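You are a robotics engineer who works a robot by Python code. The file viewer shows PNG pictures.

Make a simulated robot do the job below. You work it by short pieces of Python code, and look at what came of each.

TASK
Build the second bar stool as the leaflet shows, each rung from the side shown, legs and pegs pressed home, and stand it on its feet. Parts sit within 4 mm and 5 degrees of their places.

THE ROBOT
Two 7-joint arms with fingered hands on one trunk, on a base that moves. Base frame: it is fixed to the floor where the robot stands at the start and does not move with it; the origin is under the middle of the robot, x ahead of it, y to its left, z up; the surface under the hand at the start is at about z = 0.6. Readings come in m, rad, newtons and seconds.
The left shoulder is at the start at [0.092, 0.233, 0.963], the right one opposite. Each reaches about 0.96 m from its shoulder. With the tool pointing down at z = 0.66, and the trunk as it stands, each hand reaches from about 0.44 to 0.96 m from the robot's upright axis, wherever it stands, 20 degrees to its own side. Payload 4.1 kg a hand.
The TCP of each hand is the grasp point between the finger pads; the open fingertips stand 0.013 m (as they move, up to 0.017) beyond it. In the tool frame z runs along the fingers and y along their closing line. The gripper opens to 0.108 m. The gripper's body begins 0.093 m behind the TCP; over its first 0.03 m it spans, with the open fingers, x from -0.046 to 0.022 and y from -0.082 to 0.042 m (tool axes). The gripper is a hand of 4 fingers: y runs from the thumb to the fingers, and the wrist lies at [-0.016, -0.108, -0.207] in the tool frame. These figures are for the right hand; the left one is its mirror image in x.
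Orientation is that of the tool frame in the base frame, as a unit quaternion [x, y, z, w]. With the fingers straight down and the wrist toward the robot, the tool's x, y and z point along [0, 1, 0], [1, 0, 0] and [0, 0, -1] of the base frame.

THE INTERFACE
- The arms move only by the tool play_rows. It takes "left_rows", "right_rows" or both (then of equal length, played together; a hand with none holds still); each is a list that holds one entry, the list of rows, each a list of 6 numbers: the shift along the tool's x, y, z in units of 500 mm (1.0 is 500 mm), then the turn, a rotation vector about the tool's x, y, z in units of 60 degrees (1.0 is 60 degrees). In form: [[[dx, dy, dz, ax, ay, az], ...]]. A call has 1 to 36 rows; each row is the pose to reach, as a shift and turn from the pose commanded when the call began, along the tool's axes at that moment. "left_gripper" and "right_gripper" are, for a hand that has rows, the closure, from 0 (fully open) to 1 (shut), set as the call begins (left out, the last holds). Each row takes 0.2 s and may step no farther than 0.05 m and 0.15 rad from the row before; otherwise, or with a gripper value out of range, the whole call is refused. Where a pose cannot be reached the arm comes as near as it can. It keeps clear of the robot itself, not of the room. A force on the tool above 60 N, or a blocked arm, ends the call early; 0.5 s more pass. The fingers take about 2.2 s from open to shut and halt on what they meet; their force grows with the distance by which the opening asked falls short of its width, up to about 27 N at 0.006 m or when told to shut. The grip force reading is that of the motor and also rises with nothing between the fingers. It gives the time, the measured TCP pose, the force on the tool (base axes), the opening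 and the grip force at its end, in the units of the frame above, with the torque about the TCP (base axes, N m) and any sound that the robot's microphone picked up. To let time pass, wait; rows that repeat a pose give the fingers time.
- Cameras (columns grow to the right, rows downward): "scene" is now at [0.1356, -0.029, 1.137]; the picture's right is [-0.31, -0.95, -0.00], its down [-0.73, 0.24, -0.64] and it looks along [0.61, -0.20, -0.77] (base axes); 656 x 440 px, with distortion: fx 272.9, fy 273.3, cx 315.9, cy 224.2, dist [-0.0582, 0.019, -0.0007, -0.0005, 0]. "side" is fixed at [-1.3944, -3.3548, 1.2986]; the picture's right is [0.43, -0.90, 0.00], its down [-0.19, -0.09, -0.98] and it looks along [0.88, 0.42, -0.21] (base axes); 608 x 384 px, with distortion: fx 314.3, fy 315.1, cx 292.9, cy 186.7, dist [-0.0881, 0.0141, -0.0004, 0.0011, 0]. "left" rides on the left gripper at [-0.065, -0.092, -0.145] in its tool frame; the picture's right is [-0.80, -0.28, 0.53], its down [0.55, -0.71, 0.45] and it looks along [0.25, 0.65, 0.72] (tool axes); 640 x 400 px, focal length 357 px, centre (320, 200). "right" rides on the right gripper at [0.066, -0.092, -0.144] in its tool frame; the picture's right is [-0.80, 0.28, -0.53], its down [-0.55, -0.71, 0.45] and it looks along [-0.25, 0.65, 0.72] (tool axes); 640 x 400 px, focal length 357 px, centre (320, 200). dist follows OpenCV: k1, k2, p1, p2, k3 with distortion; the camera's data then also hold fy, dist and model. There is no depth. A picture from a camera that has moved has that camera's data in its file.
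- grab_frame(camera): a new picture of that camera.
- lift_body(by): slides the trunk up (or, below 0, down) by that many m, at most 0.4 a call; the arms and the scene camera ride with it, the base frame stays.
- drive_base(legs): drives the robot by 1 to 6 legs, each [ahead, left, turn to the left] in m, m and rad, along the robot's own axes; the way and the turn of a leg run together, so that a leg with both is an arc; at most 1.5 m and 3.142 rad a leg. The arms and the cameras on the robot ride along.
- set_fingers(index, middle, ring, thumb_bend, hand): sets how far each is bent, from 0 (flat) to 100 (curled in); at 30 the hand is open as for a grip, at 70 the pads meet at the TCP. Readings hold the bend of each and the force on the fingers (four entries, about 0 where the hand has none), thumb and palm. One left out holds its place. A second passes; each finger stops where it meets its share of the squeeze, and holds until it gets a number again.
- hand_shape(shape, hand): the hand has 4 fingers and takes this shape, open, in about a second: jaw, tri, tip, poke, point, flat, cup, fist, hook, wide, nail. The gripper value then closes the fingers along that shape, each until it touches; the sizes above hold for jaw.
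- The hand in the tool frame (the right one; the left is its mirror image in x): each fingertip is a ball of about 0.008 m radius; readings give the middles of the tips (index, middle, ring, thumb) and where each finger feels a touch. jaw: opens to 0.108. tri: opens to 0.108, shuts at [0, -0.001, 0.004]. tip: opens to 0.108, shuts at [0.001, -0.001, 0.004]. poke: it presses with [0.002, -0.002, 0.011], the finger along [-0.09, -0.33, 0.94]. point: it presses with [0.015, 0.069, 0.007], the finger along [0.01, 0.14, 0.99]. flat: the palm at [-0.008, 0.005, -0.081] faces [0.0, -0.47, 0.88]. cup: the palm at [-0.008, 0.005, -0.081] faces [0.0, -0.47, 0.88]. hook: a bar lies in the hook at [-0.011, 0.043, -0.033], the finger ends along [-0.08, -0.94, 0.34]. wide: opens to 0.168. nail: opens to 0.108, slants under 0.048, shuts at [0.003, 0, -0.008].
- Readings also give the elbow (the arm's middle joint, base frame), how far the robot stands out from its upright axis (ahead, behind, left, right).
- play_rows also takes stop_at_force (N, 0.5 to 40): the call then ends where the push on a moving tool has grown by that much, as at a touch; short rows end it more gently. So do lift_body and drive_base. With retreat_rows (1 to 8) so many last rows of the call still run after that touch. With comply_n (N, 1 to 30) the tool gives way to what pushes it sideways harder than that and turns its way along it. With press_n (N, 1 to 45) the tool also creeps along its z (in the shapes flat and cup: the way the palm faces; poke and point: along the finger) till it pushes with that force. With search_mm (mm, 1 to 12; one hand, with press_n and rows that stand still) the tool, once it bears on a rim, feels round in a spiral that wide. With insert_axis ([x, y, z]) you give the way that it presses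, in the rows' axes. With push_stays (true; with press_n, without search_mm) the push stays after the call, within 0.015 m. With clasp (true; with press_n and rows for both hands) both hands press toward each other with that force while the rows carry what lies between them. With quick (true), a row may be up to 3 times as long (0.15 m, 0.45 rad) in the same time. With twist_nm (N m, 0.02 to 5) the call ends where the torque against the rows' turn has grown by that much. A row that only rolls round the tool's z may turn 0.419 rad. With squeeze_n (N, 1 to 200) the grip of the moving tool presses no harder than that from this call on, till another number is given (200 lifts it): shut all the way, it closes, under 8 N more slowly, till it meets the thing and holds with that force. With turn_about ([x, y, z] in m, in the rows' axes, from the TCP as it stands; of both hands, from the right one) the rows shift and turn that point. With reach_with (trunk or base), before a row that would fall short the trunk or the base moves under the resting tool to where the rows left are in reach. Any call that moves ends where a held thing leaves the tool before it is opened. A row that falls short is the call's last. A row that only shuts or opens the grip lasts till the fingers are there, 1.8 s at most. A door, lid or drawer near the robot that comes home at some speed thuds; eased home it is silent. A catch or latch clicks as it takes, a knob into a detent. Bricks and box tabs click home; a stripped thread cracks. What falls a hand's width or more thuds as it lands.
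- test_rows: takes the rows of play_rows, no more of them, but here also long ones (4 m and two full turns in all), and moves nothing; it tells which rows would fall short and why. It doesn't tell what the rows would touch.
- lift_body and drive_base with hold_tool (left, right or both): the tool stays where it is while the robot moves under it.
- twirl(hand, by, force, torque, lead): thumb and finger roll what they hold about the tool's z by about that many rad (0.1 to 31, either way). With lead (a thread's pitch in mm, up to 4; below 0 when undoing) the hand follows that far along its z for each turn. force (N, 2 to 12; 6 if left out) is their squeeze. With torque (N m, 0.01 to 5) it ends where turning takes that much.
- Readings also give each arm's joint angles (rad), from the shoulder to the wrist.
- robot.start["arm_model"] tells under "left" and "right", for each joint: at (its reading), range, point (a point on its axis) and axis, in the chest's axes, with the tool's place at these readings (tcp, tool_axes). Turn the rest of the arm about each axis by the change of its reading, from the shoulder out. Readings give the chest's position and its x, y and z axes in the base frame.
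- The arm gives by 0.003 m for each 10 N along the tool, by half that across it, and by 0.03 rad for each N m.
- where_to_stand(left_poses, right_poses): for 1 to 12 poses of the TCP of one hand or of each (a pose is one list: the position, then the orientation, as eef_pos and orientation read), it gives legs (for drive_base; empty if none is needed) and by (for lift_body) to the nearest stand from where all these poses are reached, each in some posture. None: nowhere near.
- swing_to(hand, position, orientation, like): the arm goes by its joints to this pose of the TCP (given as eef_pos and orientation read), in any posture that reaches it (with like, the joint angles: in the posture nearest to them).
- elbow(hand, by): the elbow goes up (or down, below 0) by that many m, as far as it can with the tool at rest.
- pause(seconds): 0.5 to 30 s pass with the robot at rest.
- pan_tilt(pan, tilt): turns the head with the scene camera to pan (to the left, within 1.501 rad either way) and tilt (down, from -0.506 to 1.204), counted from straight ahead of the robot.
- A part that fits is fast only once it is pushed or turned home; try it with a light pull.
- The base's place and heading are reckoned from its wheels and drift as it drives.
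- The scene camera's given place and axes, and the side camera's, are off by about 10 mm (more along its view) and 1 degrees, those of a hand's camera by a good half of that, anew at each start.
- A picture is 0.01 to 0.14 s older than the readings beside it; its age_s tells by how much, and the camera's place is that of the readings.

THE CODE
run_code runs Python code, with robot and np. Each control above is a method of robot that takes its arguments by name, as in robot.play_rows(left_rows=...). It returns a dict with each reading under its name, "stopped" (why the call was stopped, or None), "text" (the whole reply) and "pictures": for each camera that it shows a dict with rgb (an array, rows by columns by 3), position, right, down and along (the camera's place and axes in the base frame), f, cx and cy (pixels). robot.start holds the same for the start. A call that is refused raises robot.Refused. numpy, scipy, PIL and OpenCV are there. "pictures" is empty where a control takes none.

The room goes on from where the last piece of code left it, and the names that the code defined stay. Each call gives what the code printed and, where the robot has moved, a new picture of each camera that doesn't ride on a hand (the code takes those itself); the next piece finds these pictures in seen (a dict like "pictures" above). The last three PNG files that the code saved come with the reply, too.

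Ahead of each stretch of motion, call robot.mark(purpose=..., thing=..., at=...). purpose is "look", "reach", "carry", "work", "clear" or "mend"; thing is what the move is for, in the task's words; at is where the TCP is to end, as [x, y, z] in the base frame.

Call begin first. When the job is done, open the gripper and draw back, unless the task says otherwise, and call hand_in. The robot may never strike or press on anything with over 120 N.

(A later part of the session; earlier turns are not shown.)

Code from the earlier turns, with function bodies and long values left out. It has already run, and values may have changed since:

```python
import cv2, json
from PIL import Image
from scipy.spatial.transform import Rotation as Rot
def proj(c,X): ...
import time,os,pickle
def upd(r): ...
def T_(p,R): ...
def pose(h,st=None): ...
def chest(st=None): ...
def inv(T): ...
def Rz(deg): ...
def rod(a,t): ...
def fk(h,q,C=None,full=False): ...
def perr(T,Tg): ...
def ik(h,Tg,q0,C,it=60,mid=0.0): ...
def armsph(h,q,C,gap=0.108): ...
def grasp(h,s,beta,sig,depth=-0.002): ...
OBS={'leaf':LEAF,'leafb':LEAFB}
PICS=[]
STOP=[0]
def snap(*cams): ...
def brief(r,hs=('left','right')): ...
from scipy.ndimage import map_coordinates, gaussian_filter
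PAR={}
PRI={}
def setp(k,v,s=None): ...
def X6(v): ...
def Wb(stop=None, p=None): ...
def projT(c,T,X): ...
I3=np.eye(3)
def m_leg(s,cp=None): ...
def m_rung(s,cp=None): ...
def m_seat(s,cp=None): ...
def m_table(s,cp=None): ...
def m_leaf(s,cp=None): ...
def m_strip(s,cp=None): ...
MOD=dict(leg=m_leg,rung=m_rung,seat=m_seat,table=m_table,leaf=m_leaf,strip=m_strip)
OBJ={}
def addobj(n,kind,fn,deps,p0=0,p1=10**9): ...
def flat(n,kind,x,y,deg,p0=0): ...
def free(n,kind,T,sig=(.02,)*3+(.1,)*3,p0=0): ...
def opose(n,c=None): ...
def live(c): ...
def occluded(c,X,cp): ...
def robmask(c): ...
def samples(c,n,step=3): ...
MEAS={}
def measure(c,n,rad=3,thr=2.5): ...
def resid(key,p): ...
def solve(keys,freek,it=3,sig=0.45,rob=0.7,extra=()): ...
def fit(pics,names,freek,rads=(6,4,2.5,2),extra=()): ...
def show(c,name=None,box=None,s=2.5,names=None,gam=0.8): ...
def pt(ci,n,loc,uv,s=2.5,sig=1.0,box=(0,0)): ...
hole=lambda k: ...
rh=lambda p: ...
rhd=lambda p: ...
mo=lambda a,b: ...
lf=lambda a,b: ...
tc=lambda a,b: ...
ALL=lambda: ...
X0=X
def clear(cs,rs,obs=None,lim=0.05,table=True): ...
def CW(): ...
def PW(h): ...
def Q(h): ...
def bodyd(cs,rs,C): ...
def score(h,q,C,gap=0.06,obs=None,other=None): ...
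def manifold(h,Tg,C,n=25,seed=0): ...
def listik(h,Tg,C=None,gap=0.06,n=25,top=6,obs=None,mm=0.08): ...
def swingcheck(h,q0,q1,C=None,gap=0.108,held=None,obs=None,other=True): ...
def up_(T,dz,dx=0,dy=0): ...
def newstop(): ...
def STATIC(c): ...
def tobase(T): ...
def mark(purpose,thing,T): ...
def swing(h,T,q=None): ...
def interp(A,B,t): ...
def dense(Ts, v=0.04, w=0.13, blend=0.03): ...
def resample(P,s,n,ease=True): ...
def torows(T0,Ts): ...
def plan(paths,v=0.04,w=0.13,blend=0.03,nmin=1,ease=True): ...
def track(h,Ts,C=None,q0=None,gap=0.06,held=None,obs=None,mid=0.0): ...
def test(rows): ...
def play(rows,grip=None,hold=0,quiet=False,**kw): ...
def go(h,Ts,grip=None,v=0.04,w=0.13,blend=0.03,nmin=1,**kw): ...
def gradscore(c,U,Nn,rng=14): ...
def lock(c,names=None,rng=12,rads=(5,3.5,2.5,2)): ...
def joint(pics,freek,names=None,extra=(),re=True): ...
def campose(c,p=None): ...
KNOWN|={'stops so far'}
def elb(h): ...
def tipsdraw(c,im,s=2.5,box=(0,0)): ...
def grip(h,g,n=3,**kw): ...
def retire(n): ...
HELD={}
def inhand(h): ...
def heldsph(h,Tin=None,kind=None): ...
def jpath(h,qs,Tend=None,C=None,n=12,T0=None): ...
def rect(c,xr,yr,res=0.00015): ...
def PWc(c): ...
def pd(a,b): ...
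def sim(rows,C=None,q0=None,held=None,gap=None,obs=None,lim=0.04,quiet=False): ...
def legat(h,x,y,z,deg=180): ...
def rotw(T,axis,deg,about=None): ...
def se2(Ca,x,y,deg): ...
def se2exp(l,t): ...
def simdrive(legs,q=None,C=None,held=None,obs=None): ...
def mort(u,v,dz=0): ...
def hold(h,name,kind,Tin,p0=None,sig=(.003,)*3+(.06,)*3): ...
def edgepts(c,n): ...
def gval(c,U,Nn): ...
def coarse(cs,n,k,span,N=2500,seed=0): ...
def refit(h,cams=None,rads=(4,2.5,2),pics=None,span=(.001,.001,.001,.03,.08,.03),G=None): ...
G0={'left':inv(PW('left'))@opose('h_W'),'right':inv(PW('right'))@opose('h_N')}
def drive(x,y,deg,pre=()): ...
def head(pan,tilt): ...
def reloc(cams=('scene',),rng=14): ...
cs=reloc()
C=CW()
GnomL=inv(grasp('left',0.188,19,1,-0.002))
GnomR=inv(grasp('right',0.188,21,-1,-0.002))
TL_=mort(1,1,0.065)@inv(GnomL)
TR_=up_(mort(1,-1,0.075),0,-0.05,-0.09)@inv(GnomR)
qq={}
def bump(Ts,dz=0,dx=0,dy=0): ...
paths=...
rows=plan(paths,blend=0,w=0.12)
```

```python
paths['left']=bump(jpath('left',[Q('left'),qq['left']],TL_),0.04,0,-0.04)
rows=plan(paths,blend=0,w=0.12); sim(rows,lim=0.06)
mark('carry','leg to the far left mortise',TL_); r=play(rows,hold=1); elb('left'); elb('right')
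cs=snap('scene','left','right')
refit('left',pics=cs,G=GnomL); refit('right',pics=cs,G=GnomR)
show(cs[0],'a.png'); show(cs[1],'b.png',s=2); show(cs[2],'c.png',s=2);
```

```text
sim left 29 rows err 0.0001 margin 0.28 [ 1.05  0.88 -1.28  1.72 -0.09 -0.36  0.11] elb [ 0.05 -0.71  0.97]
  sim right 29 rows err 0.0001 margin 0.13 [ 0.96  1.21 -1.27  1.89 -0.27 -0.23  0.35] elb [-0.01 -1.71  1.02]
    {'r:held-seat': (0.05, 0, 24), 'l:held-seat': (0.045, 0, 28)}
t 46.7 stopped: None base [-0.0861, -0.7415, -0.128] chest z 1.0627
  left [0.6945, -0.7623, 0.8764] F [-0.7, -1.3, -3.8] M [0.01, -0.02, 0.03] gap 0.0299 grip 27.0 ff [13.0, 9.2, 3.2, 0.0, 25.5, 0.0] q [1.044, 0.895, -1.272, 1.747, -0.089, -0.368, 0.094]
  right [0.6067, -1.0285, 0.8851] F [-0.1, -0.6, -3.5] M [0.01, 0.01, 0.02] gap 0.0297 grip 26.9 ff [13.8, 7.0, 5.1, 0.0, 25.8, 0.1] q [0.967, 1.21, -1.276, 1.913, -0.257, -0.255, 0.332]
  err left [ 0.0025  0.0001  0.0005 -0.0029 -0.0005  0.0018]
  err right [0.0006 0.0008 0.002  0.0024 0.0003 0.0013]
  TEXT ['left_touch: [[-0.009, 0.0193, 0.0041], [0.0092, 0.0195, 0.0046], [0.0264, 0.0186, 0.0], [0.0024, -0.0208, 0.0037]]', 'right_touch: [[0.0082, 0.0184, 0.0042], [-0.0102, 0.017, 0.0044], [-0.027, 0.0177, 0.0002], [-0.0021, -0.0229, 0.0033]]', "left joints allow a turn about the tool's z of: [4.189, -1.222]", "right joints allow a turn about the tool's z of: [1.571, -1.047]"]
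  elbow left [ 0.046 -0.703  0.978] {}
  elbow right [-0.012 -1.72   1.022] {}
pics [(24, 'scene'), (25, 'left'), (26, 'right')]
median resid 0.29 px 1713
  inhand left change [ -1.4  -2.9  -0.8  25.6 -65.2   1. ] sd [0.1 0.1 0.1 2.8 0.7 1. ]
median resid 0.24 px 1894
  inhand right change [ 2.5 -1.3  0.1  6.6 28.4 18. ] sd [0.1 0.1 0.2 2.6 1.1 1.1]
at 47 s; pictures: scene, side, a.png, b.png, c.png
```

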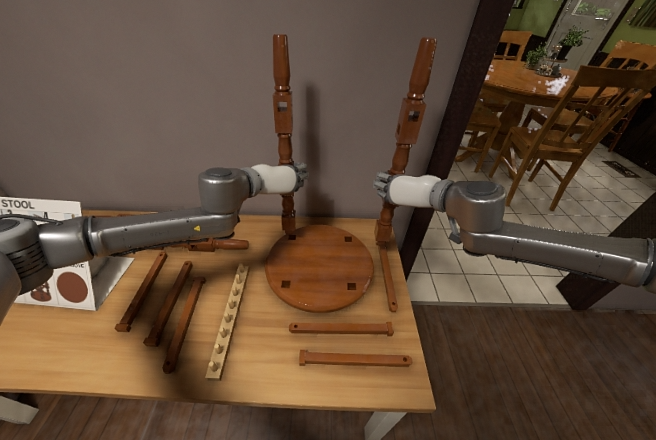

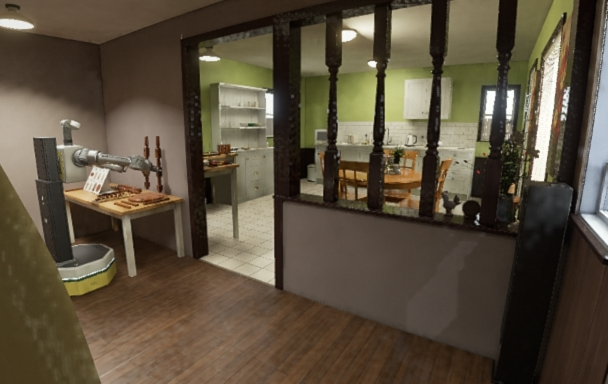

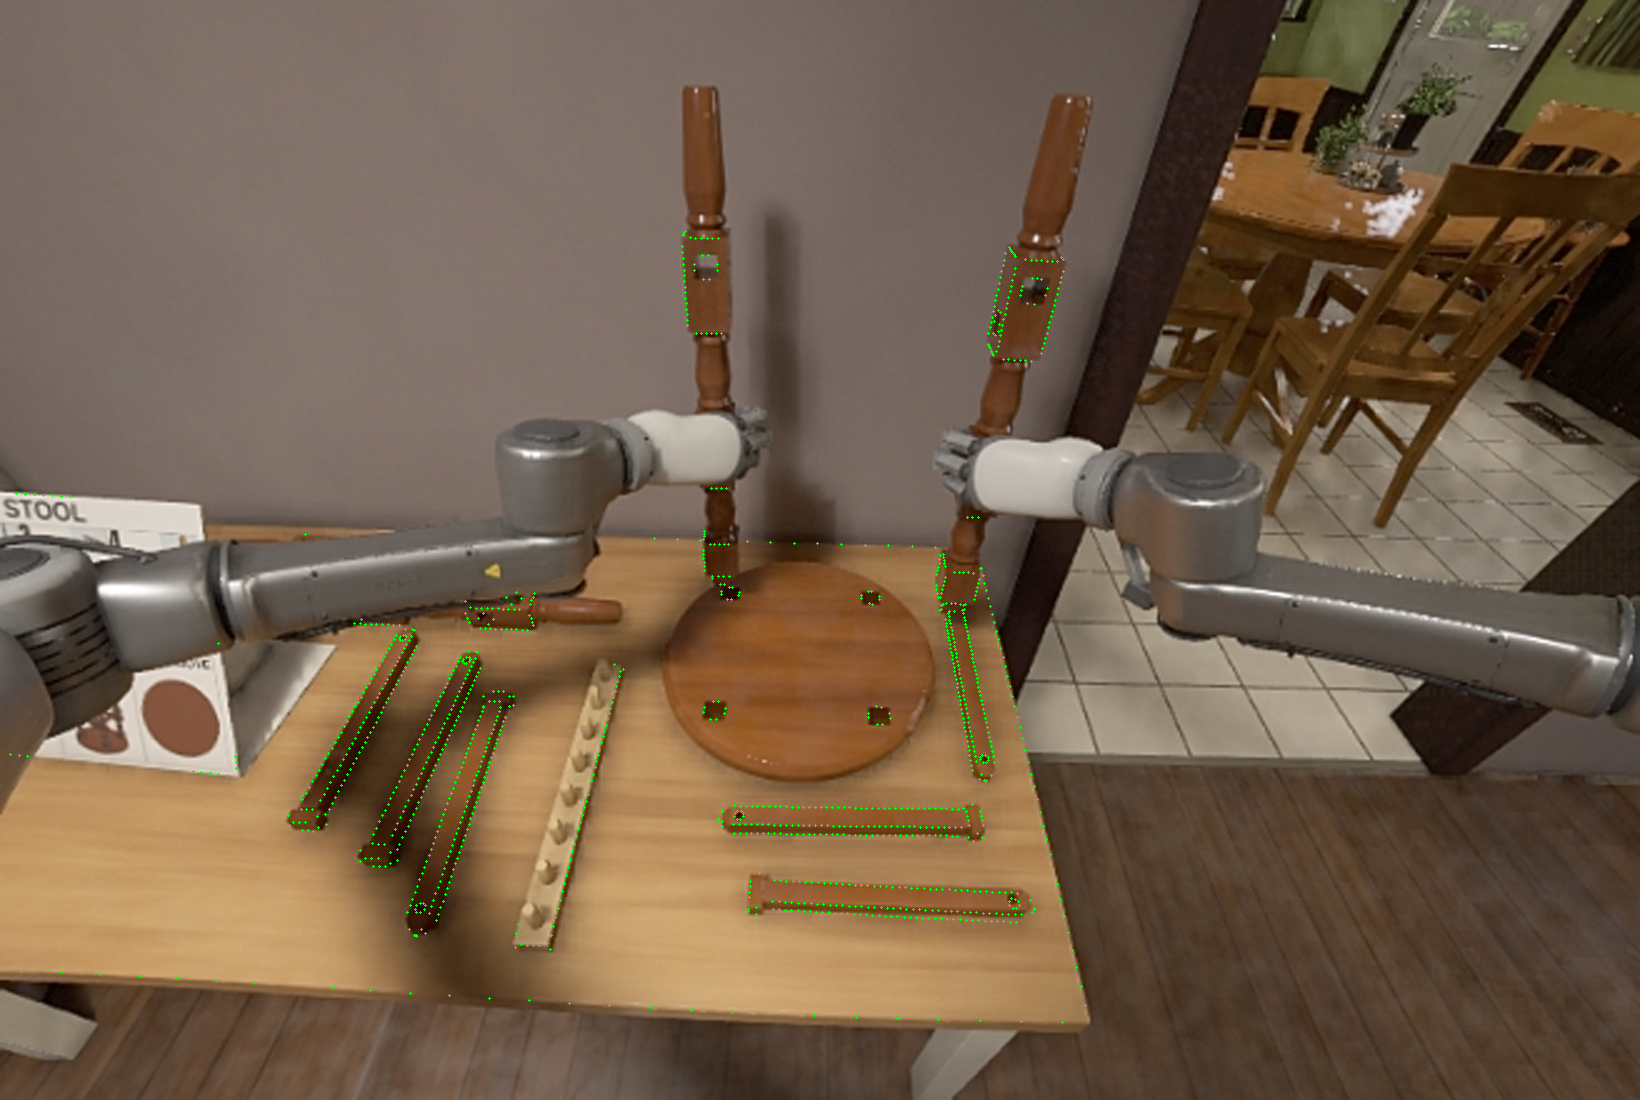

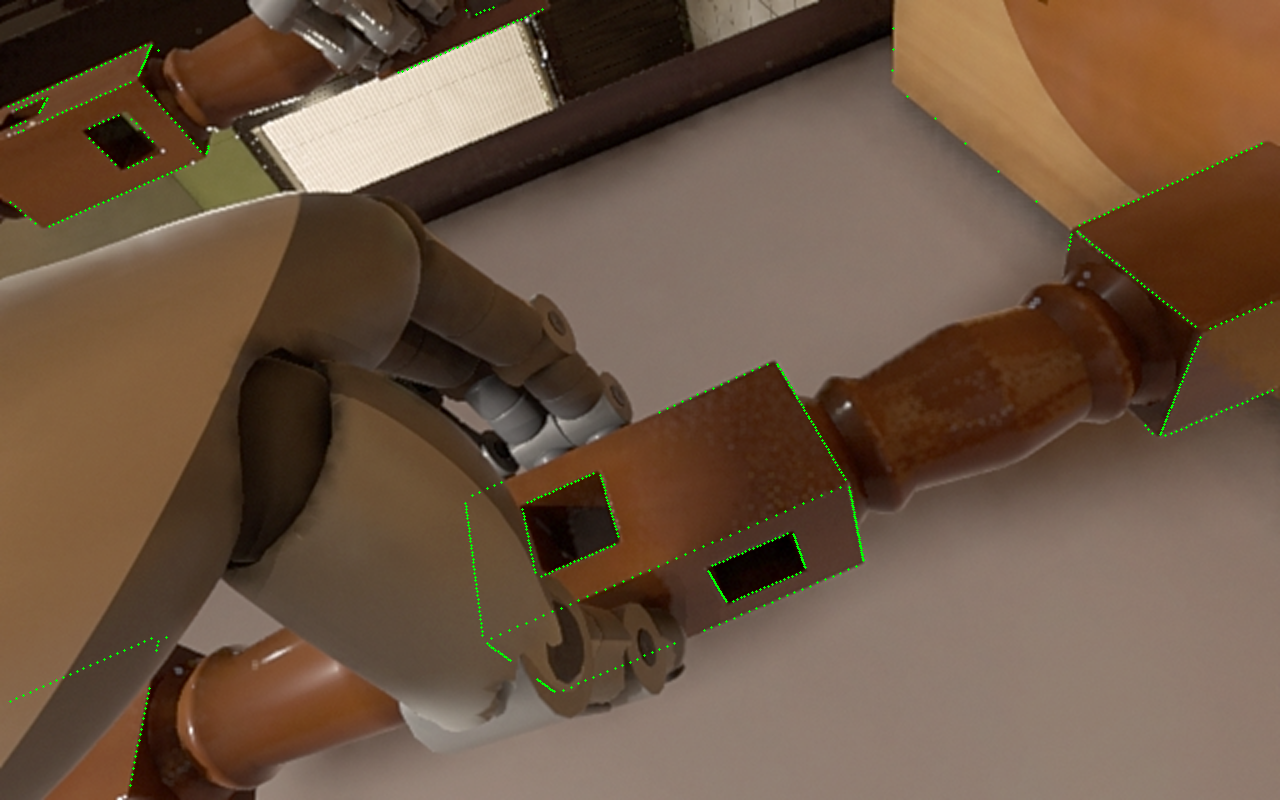

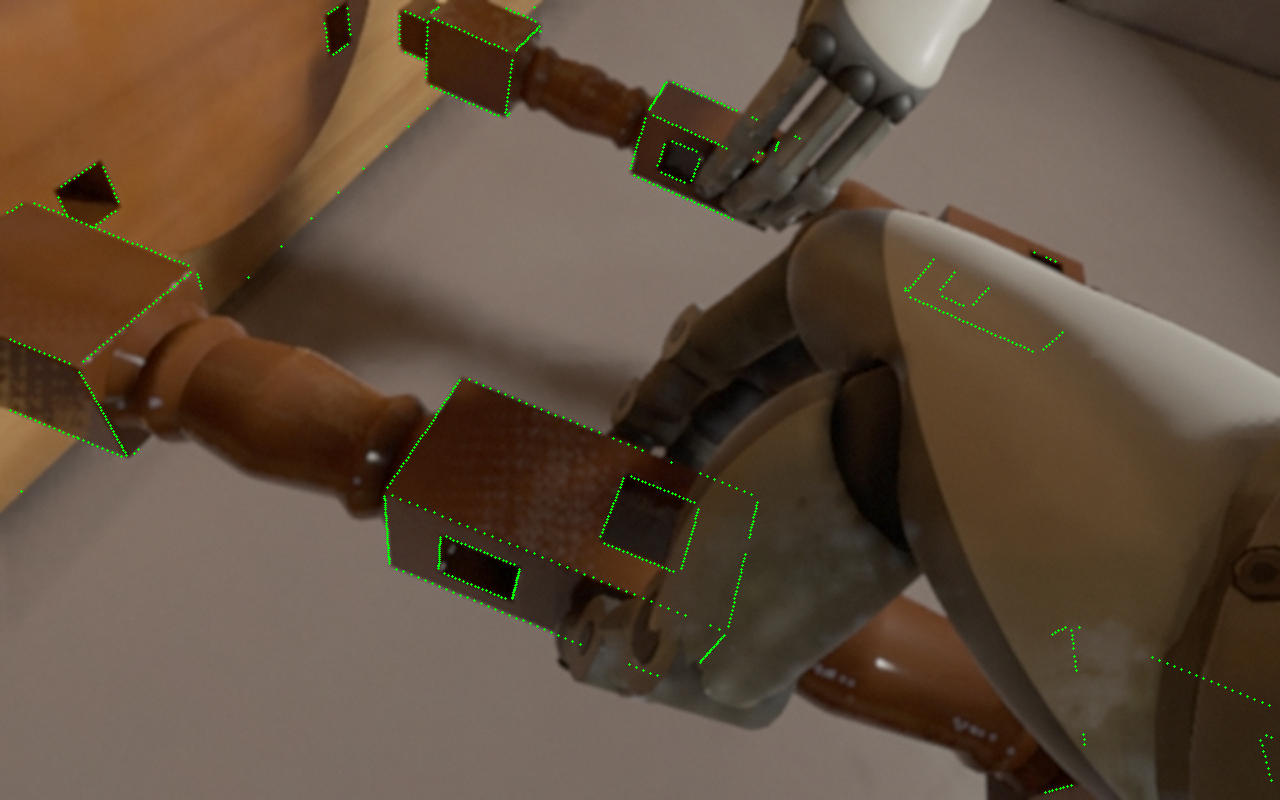

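```python
POLY={'left':np.array([(0,135),(100,98),(150,92),(195,96),(215,112),(215,160),(235,205),(265,245),(283,290),(290,345),(255,372),(215,380),(195,355),(112,295),(60,350),(25,400),(0,400)]),
      'right':np.array([(640,183),(520,128),(445,100),(405,104),(390,125),(388,180),(355,215),(333,265),(322,300),(330,355),(385,368),(402,345),(455,295),(500,355),(545,400),(640,400)])}
def robmask(c):
    if 'mask2' not in c:
        f=gaussian_filter(c['rgb'].astype(np.float32),(0.7,0.7,0)); c['f32']=f
        m=np.zeros(f.shape[:2],np.uint8); hard=m.copy(); st=c['st']
        for h in('left','right'):
            a,b=armsph(h,st[h+'_joint angles'],chest(st),st[h+'_finger_gap'])
            Th_=pose(h,st); D=Th_@inv(fk(h,st[h+'_joint angles'],chest(st))); a[:16]=a[:16]@D[:3,:3].T+D[:3,3]
            tips=np.array(st[h+'_fingertips'])@Th_[:3,:3].T+Th_[:3,3]; a[:4]=tips
            if h==c['cam']: a,b=a[:13],b[:13]
            for i,(x,r) in enumerate(zip(a,b)):
                d=(x-c['position'])@np.array(c['along'])
                if d<0.03: continue
                u=proj(c,x)
                if np.abs(u).max()<3000:
                    cv2.circle(m,(int(u[0]),int(u[1])),int(1.45*r/d*c['f'])+3,1,-1)
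                    if h!=c['cam'] and i>3: cv2.circle(hard,(int(u[0]),int(u[1])),int(0.7*r/d*c['f']),1,-1)
        if c['cam'] in POLY: cv2.fillPoly(hard,[POLY[c['cam']].astype(np.int32)],1)
        sat=(f[...,0]-f[...,2])/(f[...,0]+4)
        grey=cv2.dilate((sat<0.40).astype(np.uint8),np.ones((5,5),np.uint8))
        c['mask2']=((m>0)&(grey>0))|(hard>0)
    return c['mask2']
def hold(h,name,kind,Tin,p0=None,sig=(.003,)*3+(.06,)*3):
    k='h_'+name; setp(k,np.zeros(6),sig); Tin=Tin.copy()
    def fn(p,c=None):
        G=X6(p[k])@Tin
        return PW(h)@G if c is None else Wb(c['stop'],p)@pose(h,c['st'])@G
    addobj(k,kind,fn,[k],len(PICS) if p0 is None else p0); HELD[h]=k; return k
for h in('left','right'): refit(h,pics=cs,span=None)
for k in('h_W.21','h_N.22'): OBJ[k]['p1']=23
PAR['r6'][2]=-1.572; fit([PICS[24],PICS[6],PICS[9]],['r6'],['r6'],(4,3,2))
PAR['rung'][8:]=[0.009,0.011]; PAR['rung'][2]=PAR['rung'][3]+0.011; PRI['rung']=(PAR['rung'].copy(),np.array([.003,.003,.0003,.003,.003,.003,.003,.003,.0003,.0003]))
for k in list(MEAS):
    if k[1] not in live(PICS[k[0]]): del MEAS[k]
t0=time.time(); sd=joint(PICS,ALL(),extra=X0); print(time.time()-t0)
for k in ('cam_scene','cam_left','cam_right','zt','leg','rung','seat','th','S','stop2','r6'): print(k,PAR[k],sd[k])
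for c in cs: print(c['id'],c['cam'],PAR['pic%d'%c['id']]*1000)
print(inv(mort(1,1))@opose(HELD['left']))
show(cs[2],'a.png',(140,0,360,130),7); show(cs[0],'b.png',(260,190,400,300),10);
```

```text
median resid 0.23 px 1807
  inhand left change [ 0.1  0.6 -0.5 -1.3  0.2  0.2] sd [0.2 0.2 0.3 3.  0.9 1.2]
median resid 0.23 px 1798
  inhand right change [-0.8 -0.   0.6 -0.7 -2.4  0.5] sd [0.2 0.2 0.2 2.7 0.9 1.1]
median resid 0.15 px 273
median resid 0.16 px 18274
31.00731372833252
cam_scene [ 0.0025 -0.     -0.0069 -0.0187 -0.0047 -0.0215] [0.0006 0.0005 0.0007 0.0008 0.0008 0.0008]
cam_left [ 0.005  -0.0005 -0.0002 -0.0048 -0.0031  0.0004] [0.0005 0.0004 0.0005 0.001  0.001  0.0009]
cam_right [ 0.007  -0.0034 -0.0099 -0.0105 -0.0008  0.0034] [0.0005 0.0005 0.0006 0.0009 0.0009 0.0009]
zt [0.6003] [0.0004]
leg [0.0394 0.0208 0.0232 0.049  0.1266 0.212  0.1746 0.1512 0.1872 0.0208] [0.     0.0002 0.0002 0.0001 0.0001 0.0002 0.0001 0.0002 0.0002 0.    ]
rung [0.0198 0.0194 0.2436 0.2332 0.0049 0.014  0.031  0.0186 0.0086 0.0099] [0.0001 0.0001 0.0002 0.0002 0.     0.0001 0.0001 0.0002 0.0002 0.0002]
seat [0.0928 0.0235] [0.0001 0.0001]
th [0.0314] [0.0003]
S [ 0.3598 -1.173   0.0046] [0.0008 0.0007 0.0014]
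stop2 [0.0017 0.0044 0.0036] [0.0009 0.001  0.0012]
r6 [ 0.0747 -1.1488 -1.5685] [0.0008 0.0007 0.0015]
24 scene [-0.0679  0.2003 -0.4377 -0.3808 -0.3826  0.4741]
25 left [ 0.1652 -0.2434 -0.1444  0.6172  0.2971 -0.5078]
26 right [ 0.0126  0.6226  0.5882 -1.0588 -0.2447  0.5629]
[[ 0.9975 -0.0213 -0.0674  0.0154]
 [ 0.022   0.9997  0.0101 -0.0046]
 [ 0.0672 -0.0115  0.9977  0.0637]
 [ 0.      0.      0.      1.    ]]
at 47 s; pictures: a.png, b.png
```

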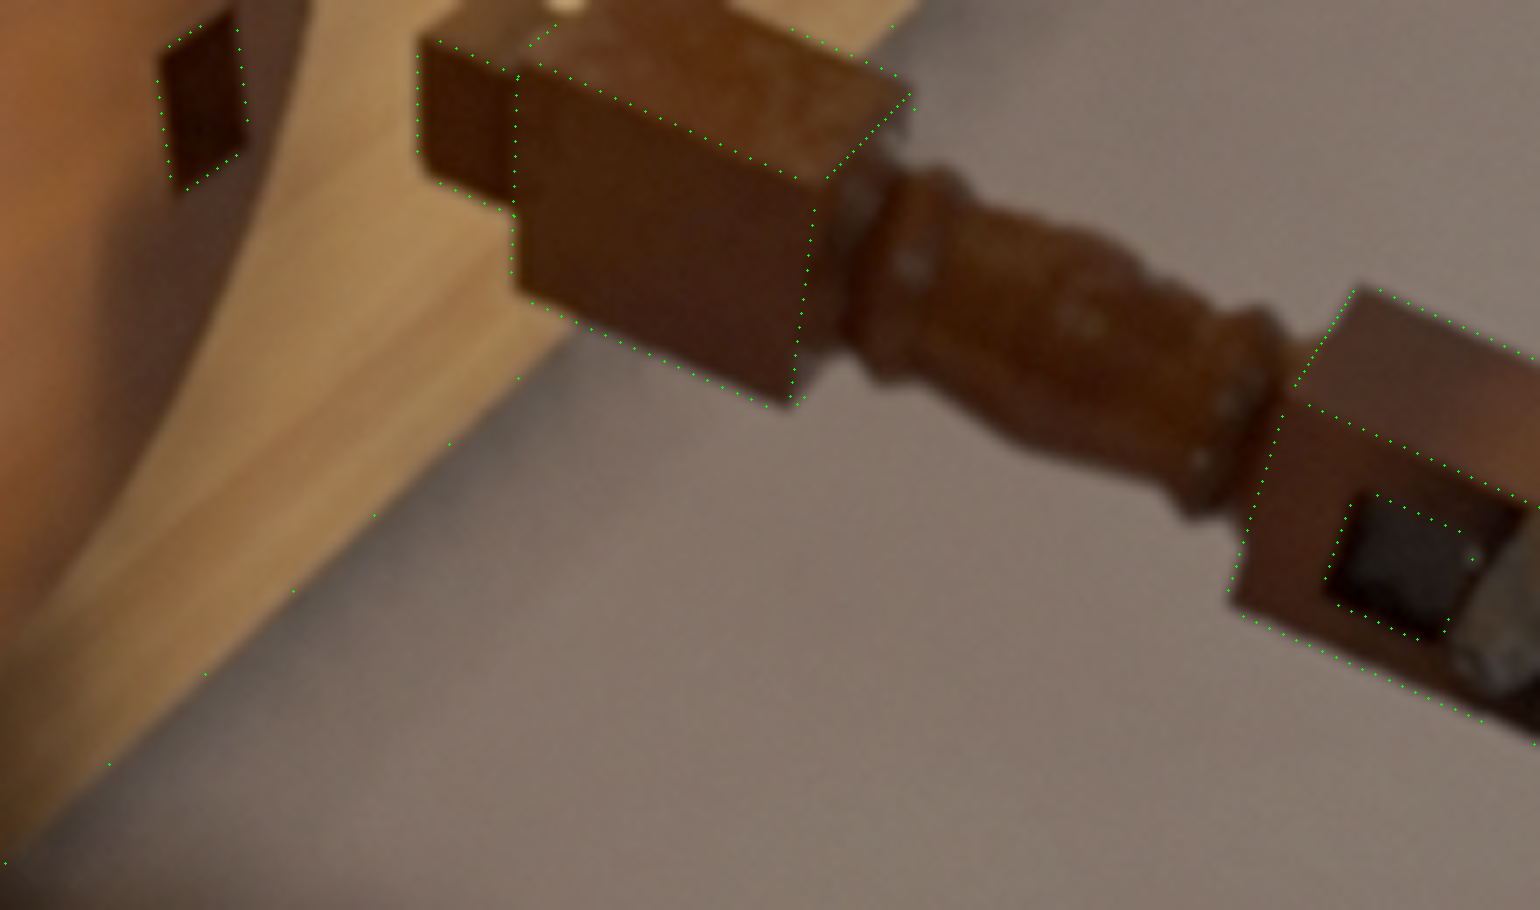

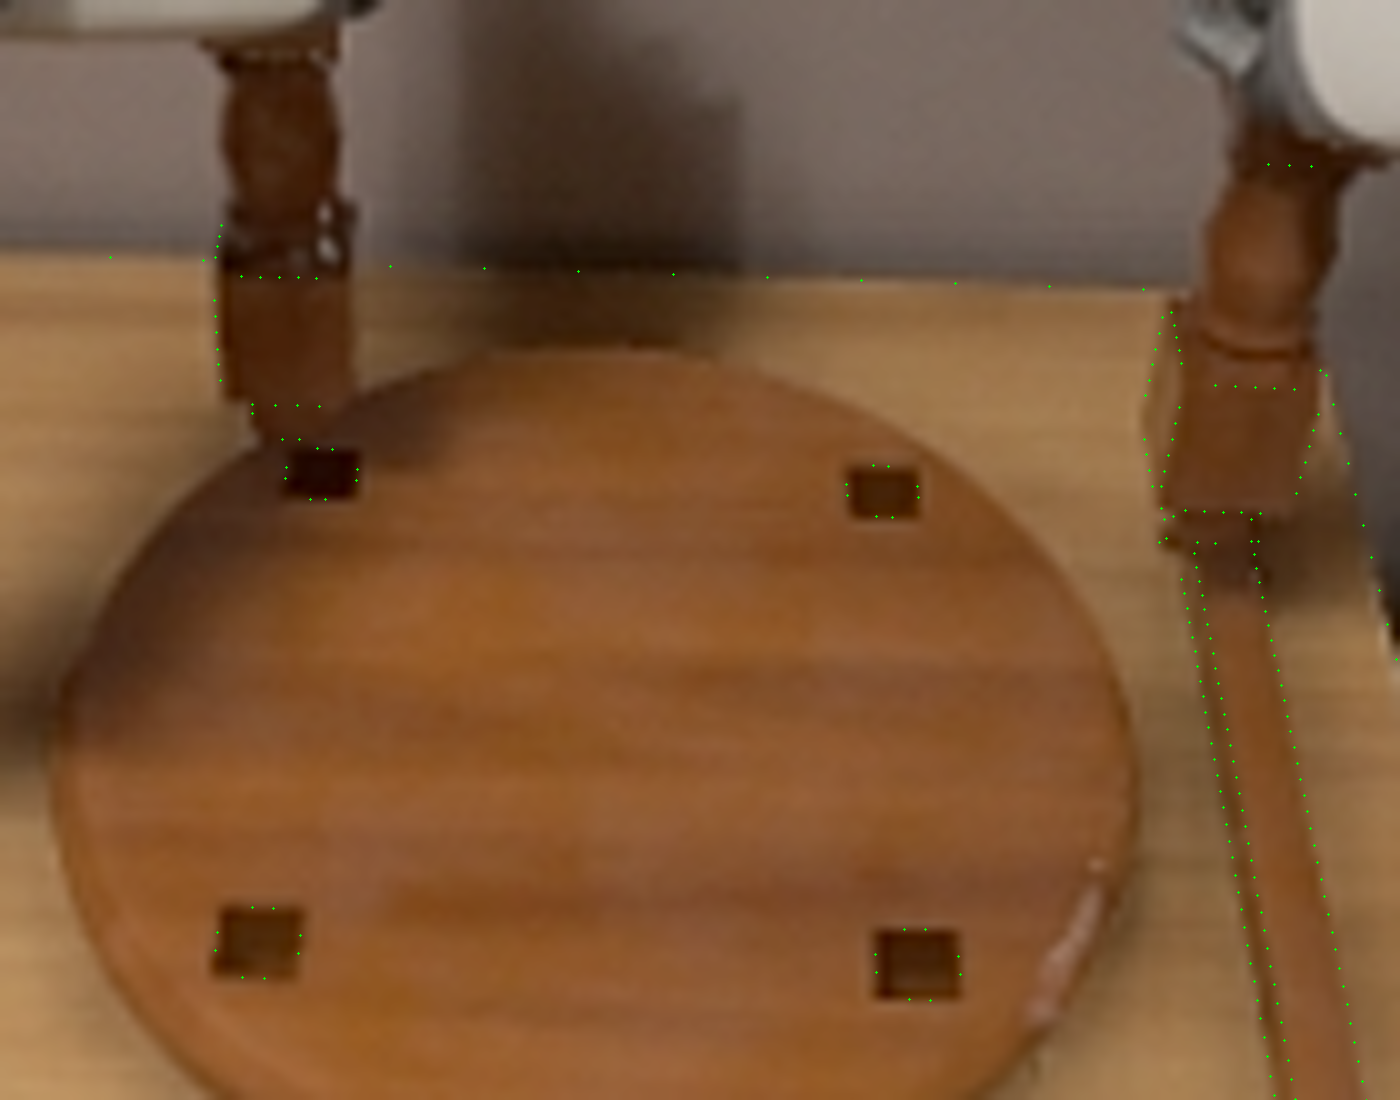

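```python
def rel(A,B):
    D=inv(A)@B; return np.r_[D[:3,3]*1000,np.degrees(Rot.from_matrix(D[:3,:3]).as_rotvec())].round(2)
def look(hs,cams=('scene','left','right'),names=None,span=None,extra_free=(),rads=(4,2.5,2)):
    p0=len(PICS); ks=[]
    for h in list(HELD):
        old=inhand(h); n=HELD[h]; OBJ[n]['p1']=p0; ks.append(hold(h,n[2:].split('.')[0]+'.%d'%p0,OBJ[n]['kind'],old,p0=p0))
    cs=snap(*cams); cs=cs if isinstance(cs,list) else [cs]
    if span is not None:
        for h in hs: coarse([c for c in cs if c['cam']==h] or cs,HELD[h],HELD[h],span,1500)
    sd=fit(cs,names,ks+list(extra_free),rads)
    for h in hs: print('  inhand',h,'change',(PAR[HELD[h]]*1000).round(1),'sd',(sd[HELD[h]]*1000).round(1))
    return cs
def crop(c,X,half,s,names=None,gam=0.75):
    u=projT(c,campose(c),np.array(X,float)[None])[0]; H,Wd=c['rgb'].shape[:2]
    x0=int(np.clip(u[0]-half,0,Wd-2*half)); y0=int(np.clip(u[1]-half,0,H-2*half))
    return show(c,None,(x0,y0,x0+2*half,y0+2*half),s,names,gam)
def crops(cs,X,name='a.png',size=0.05,px=520,names=None):
    ims=[]
    for c in cs:
        d=np.linalg.norm(campose(c)[:3,3]-X); half=int(np.clip(size/d*c['f'],12,190)); ims.append(cv2.resize(crop(c,X,half,px/2/half,names),(px,px)))
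    Image.fromarray(np.hstack(ims)).save(name)
TIP=T_([0,0,-0.0208],I3)
T1=mort(1,1,0.0258)@inv(inhand('left')); mark('carry','leg to the far left mortise',T1)
r=go('left',T1,v=0.015,w=0.04,hold=1)
cs=look(['left']); print('tip vs mortise',rel(mort(1,1),opose(HELD['left'])@TIP)); crops([cs[0],cs[2]],mort(1,1,0.01)[:3,3],px=700)
```

```text
t 48.4 stopped: None base [-0.0861, -0.7415, -0.128] chest z 1.0627
  left [0.6985, -0.7659, 0.8397] F [0.5, 0.3, -2.4] M [0.01, 0.0, -0.01] gap 0.0299 grip 27.0 ff [13.0, 9.2, 3.3, 0.0, 25.3, 0.0] q [0.885, 0.799, -1.143, 1.648, -0.257, -0.284, 0.051]
  err left [-0.0013  0.0002 -0.0009 -0.0022 -0.0011 -0.0022]
  TEXT ['left_touch: [[-0.0094, 0.0189, 0.0036], [0.0094, 0.0194, 0.0047], [0.0267, 0.019, -0.0002], [0.0021, -0.0206, 0.003]]', 'right_touch: [[0.0078, 0.0179, 0.0043], [-0.0105, 0.017, 0.0037], [-0.0267, 0.0166, 0.0002], [-0.0023, -0.0222, 0.0029]]', "left joints allow a turn about the tool's z of: [4.189, -1.047]"]
pics [(27, 'scene'), (28, 'left'), (29, 'right')]
median resid 0.19 px 1805
  inhand left change [-0.2  0.1 -0.4  4.3  6.5 -2.3] sd [0.2 0.2 0.3 2.9 1.  1.2]
tip vs mortise [-1.99  0.14  5.9  -0.06  0.31  0.4 ]
at 48 s; pictures: scene, side, a.png
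```

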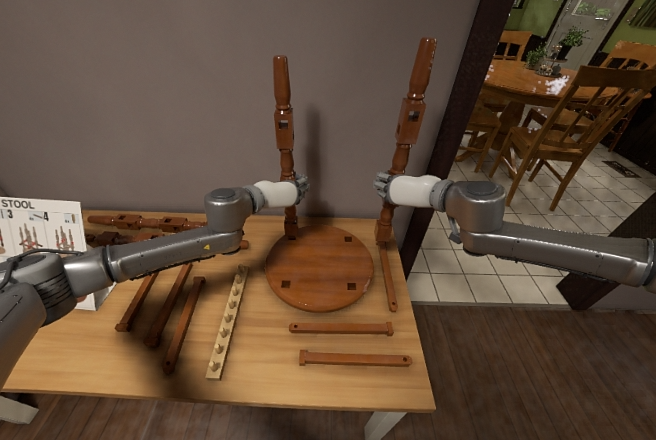

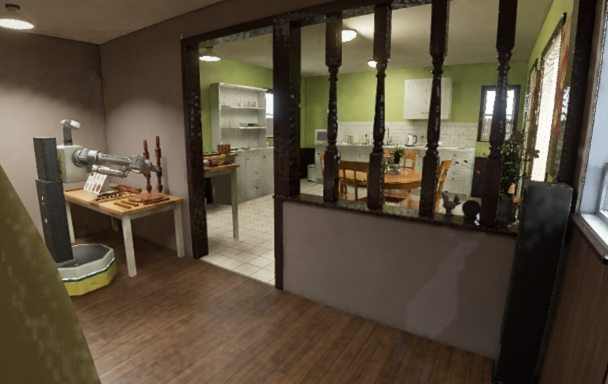

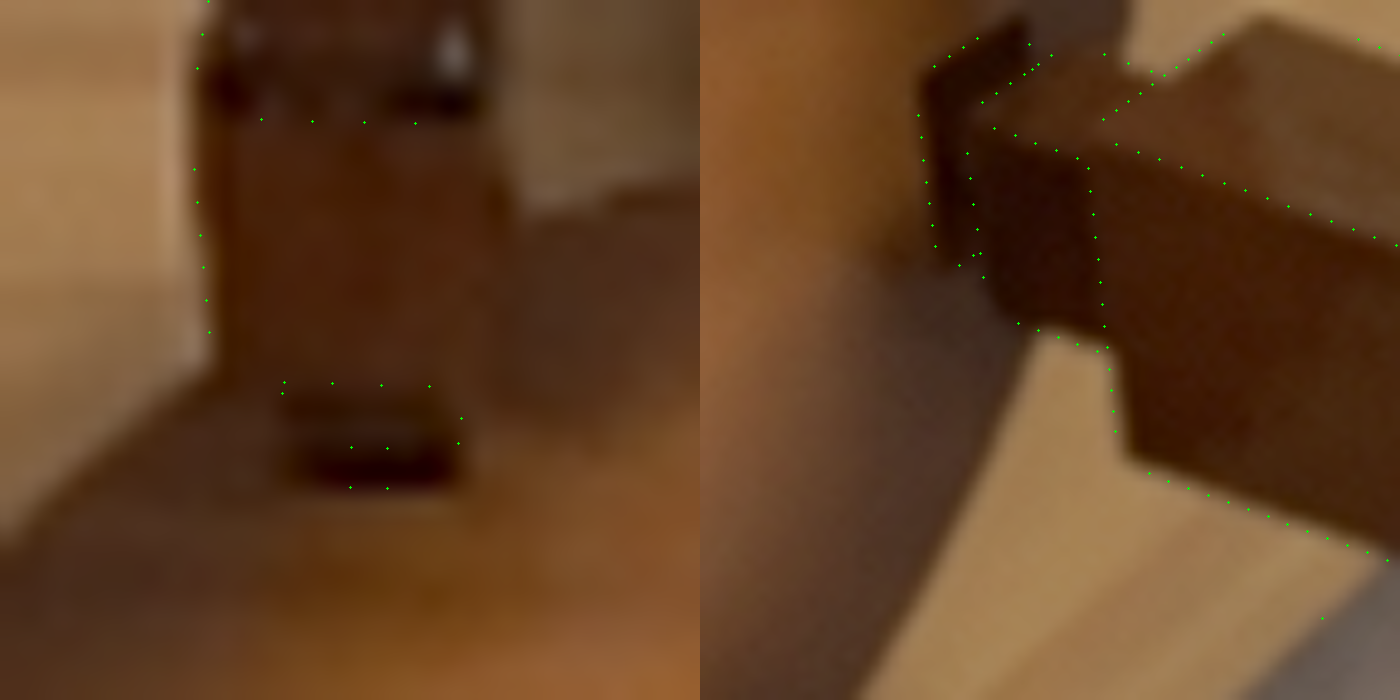

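```python
def txt(r): print([l for l in r['text'].split('\n') if l.split(':')[0] not in KNOWN and 'joints allow' not in l and '_touch' not in l])
def play(rows,grip=None,hold=0,quiet=False,**kw):
    rows={h:list(Ts)+[Ts[-1]]*hold for h,Ts in rows.items()}; n=len(next(iter(rows.values()))); k=-(-n//36); T0={h:PW(h) for h in rows}
    for j in range(k):
        a,b=j*n//k,(j+1)*n//k; args={h+'_rows':[torows(T0[h] if j==0 else Ts[a-1],Ts[a:b])] for h,Ts in rows.items()}
        if grip and j==0: args.update({h+'_gripper':float(g) for h,g in grip.items()})
        r=upd(robot.play_rows(**args,**kw)); r.pop('pictures',None)
        if r['stopped']: break
    if not quiet:
        brief(r,tuple(rows))
        for h in rows: print('  err',h,(perr(PW(h),rows[h][-1])*1000).round(1))
        txt(r)
    return r
G=inhand('left'); tg=lambda d:mort(1,1,d)@inv(G)
mark('work','press the leg into the seat',tg(0))
r=play({'left':[tg(d) for d in (0.0245,0.0225,0.020,0.017,0.013,0.009,0.005,0.001,-0.002)]},stop_at_force=8)
print(rel(mort(1,1),opose(HELD['left'])))
cs=look(['left']); print('shoulder vs seat',rel(mort(1,1),opose(HELD['left']))); crops([cs[0],cs[2]],mort(1,1,0.01)[:3,3],px=700)
```

```text
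t 51.1 stopped: stopped in row 9 (left hand): the force on the tool changed by as much as was asked; the commanded pose now lies on the row's line, as far along as the tool got base [-0.0861, -0.7415, -0.128] chest z 1.0626
  left [0.6972, -0.7642, 0.8133] F [0.8, -1.0, -2.4] M [0.04, 0.02, -0.05] gap 0.0306 grip 26.5 ff [13.4, 9.0, 3.4, 0.0, 25.2, 0.0] q [0.827, 0.761, -1.108, 1.602, -0.297, -0.243, 0.03]
  err left [ 0.6 -1.1 -2.3 -1.3  3.8  0.2]
['heard: snap', "stopped in row 9 (left hand): the force on the tool changed by as much as was asked; the commanded pose now lies on the row's line, as far along as the tool got"]
[-0.09 -1.38  0.29 -0.08  0.22 -0.01]
pics [(30, 'scene'), (31, 'left'), (32, 'right')]
median resid 0.21 px 1637
  inhand left change [ 0.1 -0.   1.6 10.2 -2.8  4.1] sd [0.2 0.2 0.3 6.  1.3 2.4]
shoulder vs seat [-1.12 -2.6  -0.01 -0.46  0.06  0.49]
at 51 s; pictures: scene, side, a.png
```

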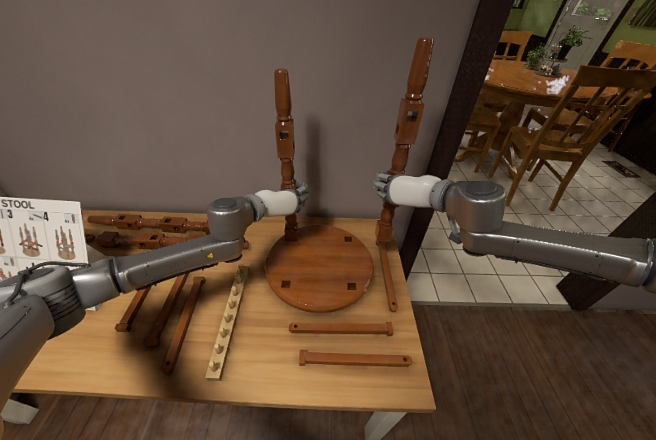

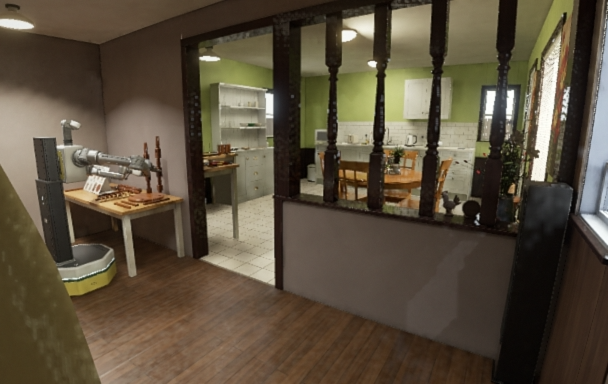

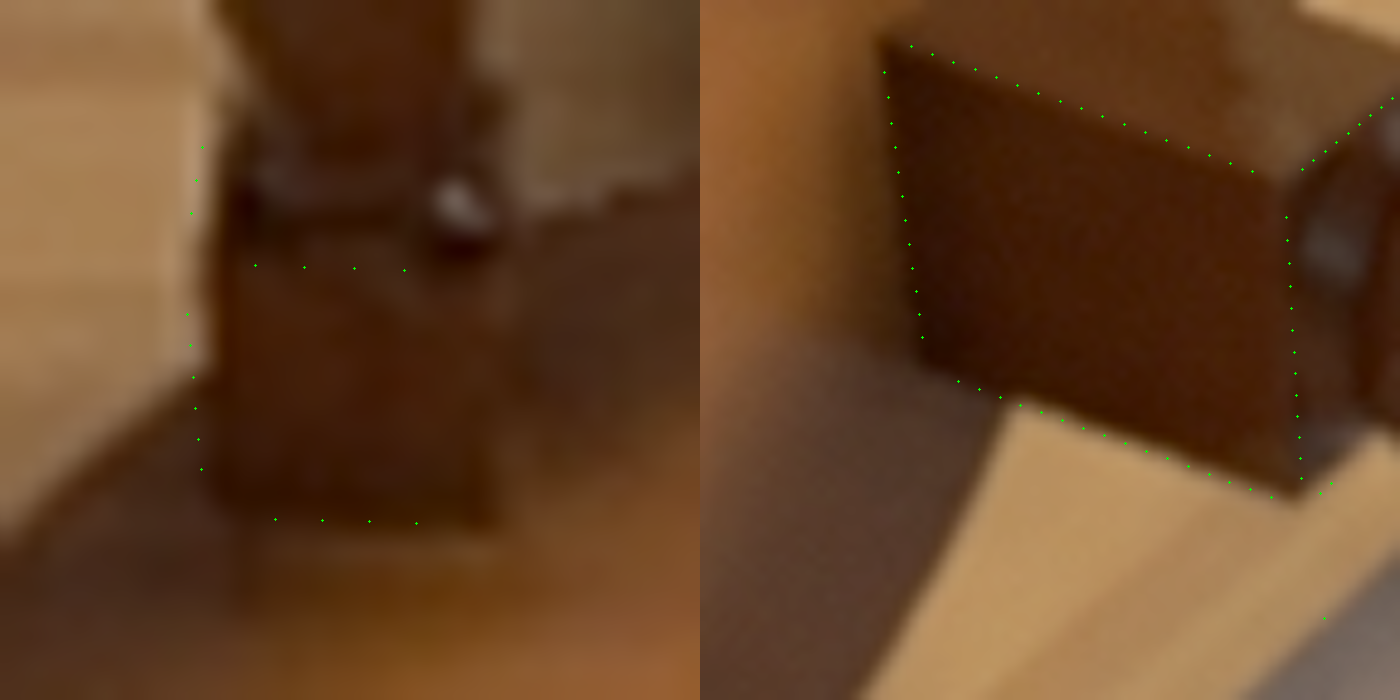

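```python
T0=PW('left'); mark('work','light pull on the leg',up_(T0,0.003))
r=play({'left':[up_(T0,d) for d in (0.001,0.002,0.003,0.004)]},stop_at_force=4); print(PW('left')[2,3]-T0[2,3])
```

```text
t 52.5 stopped: stopped in row 4 (left hand): the force on the tool changed by as much as was asked; the commanded pose now lies on the row's line, as far along as the tool got base [-0.0861, -0.7415, -0.128] chest z 1.0627
  left [0.6973, -0.7641, 0.8136] F [1.8, -1.3, -5.0] M [-0.03, 0.04, -0.01] gap 0.0306 grip 27.3 ff [13.9, 9.2, 3.4, 0.0, 25.2, 0.0] q [0.827, 0.761, -1.107, 1.604, -0.297, -0.241, 0.03]
  err left [-0.1 -0.1  3.7  1.6  0.1  1.2]
["stopped in row 4 (left hand): the force on the tool changed by as much as was asked; the commanded pose now lies on the row's line, as far along as the tool got"]
0.00029999999999996696
at 53 s; pictures: scene, side
```

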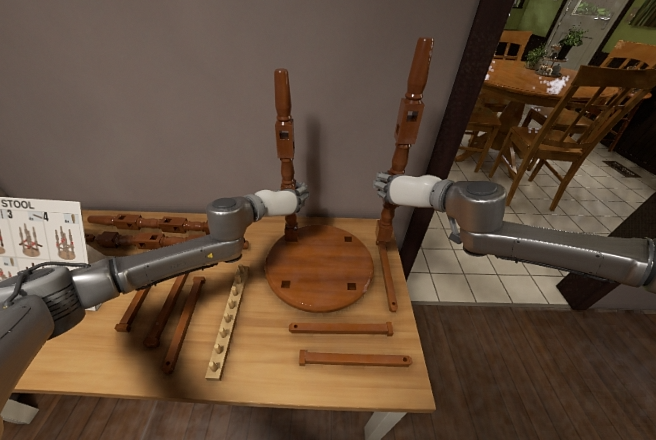

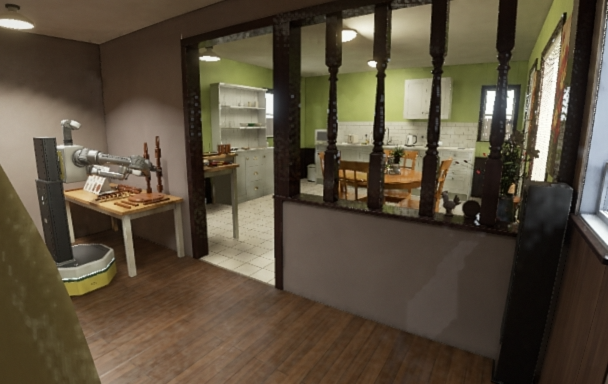

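```python
SKEYS=[(0,'S')]
def SK(c=None):
    return SKEYS[-1][1] if c is None else [k for p0,k in SKEYS if p0<=c['id']][-1]
def Sfn(p,c=None):
    v=p[SK(c)]; return T_([v[0],v[1],p['zt'][0]+p['th'][0]],rod([0,0,1],v[2]))
class Deps(list): pass
SDEPS=['S','zt','th','seat']
OBJ['S']['fn']=Sfn; OBJ['S']['deps']=SDEPS
def newseat(sig=(.004,.004,.02),v=None):
    k='S%d'%len(PICS); setp(k,PAR[SK()] if v is None else v,sig); SKEYS.append((len(PICS),k)); SDEPS.append(k); return k
def solve(keys,freek,it=3,sig=0.45,rob=0.7,extra=()):
    freek=[k for k in dict.fromkeys(freek)]; idx={};N=0
    for k in freek: idx[k]=np.arange(N,N+len(PAR[k])); N+=len(PAR[k])
    sk={k for _,k in SKEYS}
    for _ in range(it):
        H=np.zeros((N,N)); g=np.zeros(N); rr=[]
        blocks=[(lambda p,key=key:resid(key,p),['cam_'+PICS[key[0]]['cam'],'pic%d'%key[0],'stop%d'%PICS[key[0]]['stop'],OBJ[key[1]]['kind']]+[d for d in OBJ[key[1]]['deps']+OBJ[key[1]].get('own',[]) if d not in sk or d==SK(PICS[key[0]])],MEAS[key]['w']) for key in keys if key in MEAS]+[(f,d,None) for f,d in extra]
        for f,deps,w in blocks:
            deps=[d for d in dict.fromkeys(deps) if d in idx]; r=f(PAR)
            if w is not None: rr.append(r)
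            if not deps: continue
            J=[]
            for d in deps:
                for a in range(len(PAR[d])):
                    o=PAR[d][a]; PAR[d][a]=o+1e-5; J.append((f(PAR)-r)/1e-5); PAR[d][a]=o
            J=np.array(J).T; W=np.ones(len(r)) if w is None else (w/sig)**2/(1+(r/rob)**2); ii=np.concatenate([idx[d] for d in deps])
            H[np.ix_(ii,ii)]+=J.T@(J*W[:,None]); g[ii]+=J.T@(W*r)
        for k in freek:
            m,s=PRI[k]; H[idx[k],idx[k]]+=1/s**2; g[idx[k]]+=(PAR[k]-m)/s**2
        d=-np.linalg.solve(H,g)
        for k in freek: PAR[k]=PAR[k]+d[idx[k]]
    sd=np.sqrt(np.diag(np.linalg.inv(H))); rr=np.concatenate(rr) if rr else np.zeros(1)
    return {k:sd[idx[k]] for k in freek},float(np.median(np.abs(rr)))
LEGS={}
def install_leg(h,u,v):
    retire(HELD.pop(h)); n='L%+d%+d'%(u,v); setp(n,np.zeros(6),[.0002,.0002,.0002,.002,.002,.004])
    addobj(n,'leg',lambda p,c=None:Sfn(p,c)@T_([u*p['seat'][0],v*p['seat'][0],0],Rz(180))@X6(p[n]),SDEPS,len(PICS)); OBJ[n]['own']=[n]; LEGS[n]=(u,v); return n
def stoolobs(skip=()):
    o={k:v for k,v in OBS.items() if k!='seat'}; o['seat']=(opose('S')@T_([0,0,-.016],I3),np.array([.15,.15,.016]))
    for n in LEGS:
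        if n not in skip: o[n]=(opose(n)@T_([0,0,.245],I3),np.array([.02,.02,.245]))
    return o
def along(T,d): return T@T_(d,I3)
install_leg('left',1,1); newseat()
mark('clear','far left leg',along(PW('left'),[0,0,-0.08]))
grip('left',0.42,1)
TLw=up_(mort(1,1,0.075),0,-0.07,0.09)@inv(GnomL)
TR1=mort(1,-1,0.0268)@inv(inhand('right'))
rows=plan({'left':[along(PW('left'),[0,0,-0.06]),TLw],'right':[up_(TR1,0.035),TR1]},v=0.025,w=0.08); sim(rows,obs=stoolobs())
mark('carry','leg to the far right mortise',TR1)
r=play(rows,hold=1)
cs=look(['right'],extra_free=[SK()]); print(PAR[SK()]-PAR['S'],'tip vs mortise',rel(mort(1,-1),opose(HELD['right'])@TIP)); crops(cs[:2],mort(1,-1,0.01)[:3,3],px=700); show(cs[1],'b.png',s=2);
```

```text
t 54.4 stopped: None base [-0.0861, -0.7415, -0.128] chest z 1.0627
  left [0.6988, -0.7636, 0.8143] F [0.0, -0.1, 0.3] M [0.04, -0.01, 0.03] gap 0.0617 grip 0.1 ff [0.0, 0.1, 0.0, 0.0, 0.0, 0.0] q [0.827, 0.761, -1.108, 1.602, -0.297, -0.241, 0.028]
  tips [[-0.0089, 0.0396, 0.0046], [0.0095, 0.0391, 0.0041], [0.0262, 0.0402, -0.0001], [0.0039, -0.0393, 0.0037]] ['left_mean force: [0.2, -0.01, -1.31]', 'right_mean force: [0.05, 0.11, -3.11]', 'right_touch: [[0.0091, 0.0175, 0.0035], [-0.0104, 0.0165, 0.0036], [-0.0269, 0.0178, 0.0], [-0.0023, -0.0232, 0.0026]]']
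  sim left 8 rows err 0.0001 margin 0.54 [ 0.87  1.15 -1.17  1.98 -0.13 -0.32  0.11] elb [-0.03 -0.63  0.99]
  sim right 8 rows err 0.0002 margin 0.62 [ 0.99  0.91 -1.3   1.68 -0.3  -0.31  0.29] elb [ 0.06 -1.64  0.96]
    {'l:L+1+1': (0.007, 3, 0), 'r:held-seat': (0.006, 0, 7)}
t 56.9 stopped: None base [-0.0861, -0.7415, -0.128] chest z 1.0631
  left [0.6405, -0.6632, 0.8862] F [-0.9, 0.3, -0.5] M [-0.02, -0.02, 0.01] gap 0.0618 grip 0.0 ff [0.1, 0.0, 0.0, 0.0, 0.0, 0.1] q [0.864, 1.155, -1.157, 1.983, -0.12, -0.311, 0.103]
  right [0.6686, -0.9413, 0.8427] F [0.9, -0.9, -3.3] M [0.01, 0.0, -0.02] gap 0.0295 grip 27.4 ff [13.9, 7.6, 4.4, 0.0, 25.9, 0.0] q [0.998, 0.906, -1.297, 1.691, -0.281, -0.325, 0.271]
  err left [ 0.   0.2  0.5  8.1 -6.9  4.2]
  err right [ 0.8 -3.9 -0.4 -1.4 -5.2  0.9]
[]
pics [(33, 'scene'), (34, 'left'), (35, 'right')]
median resid 0.21 px 1866
  inhand right change [ -0.1  -1.4  -0.4   4.1 -15.9   8.2] sd [0.2 0.3 0.3 3.3 1.2 1.5]
[-0.0003 -0.0004 -0.0026] tip vs mortise [-1.55 -4.7   6.65 -0.45  0.61 -0.29]
at 57 s; pictures: scene, side, a.png, b.png
```

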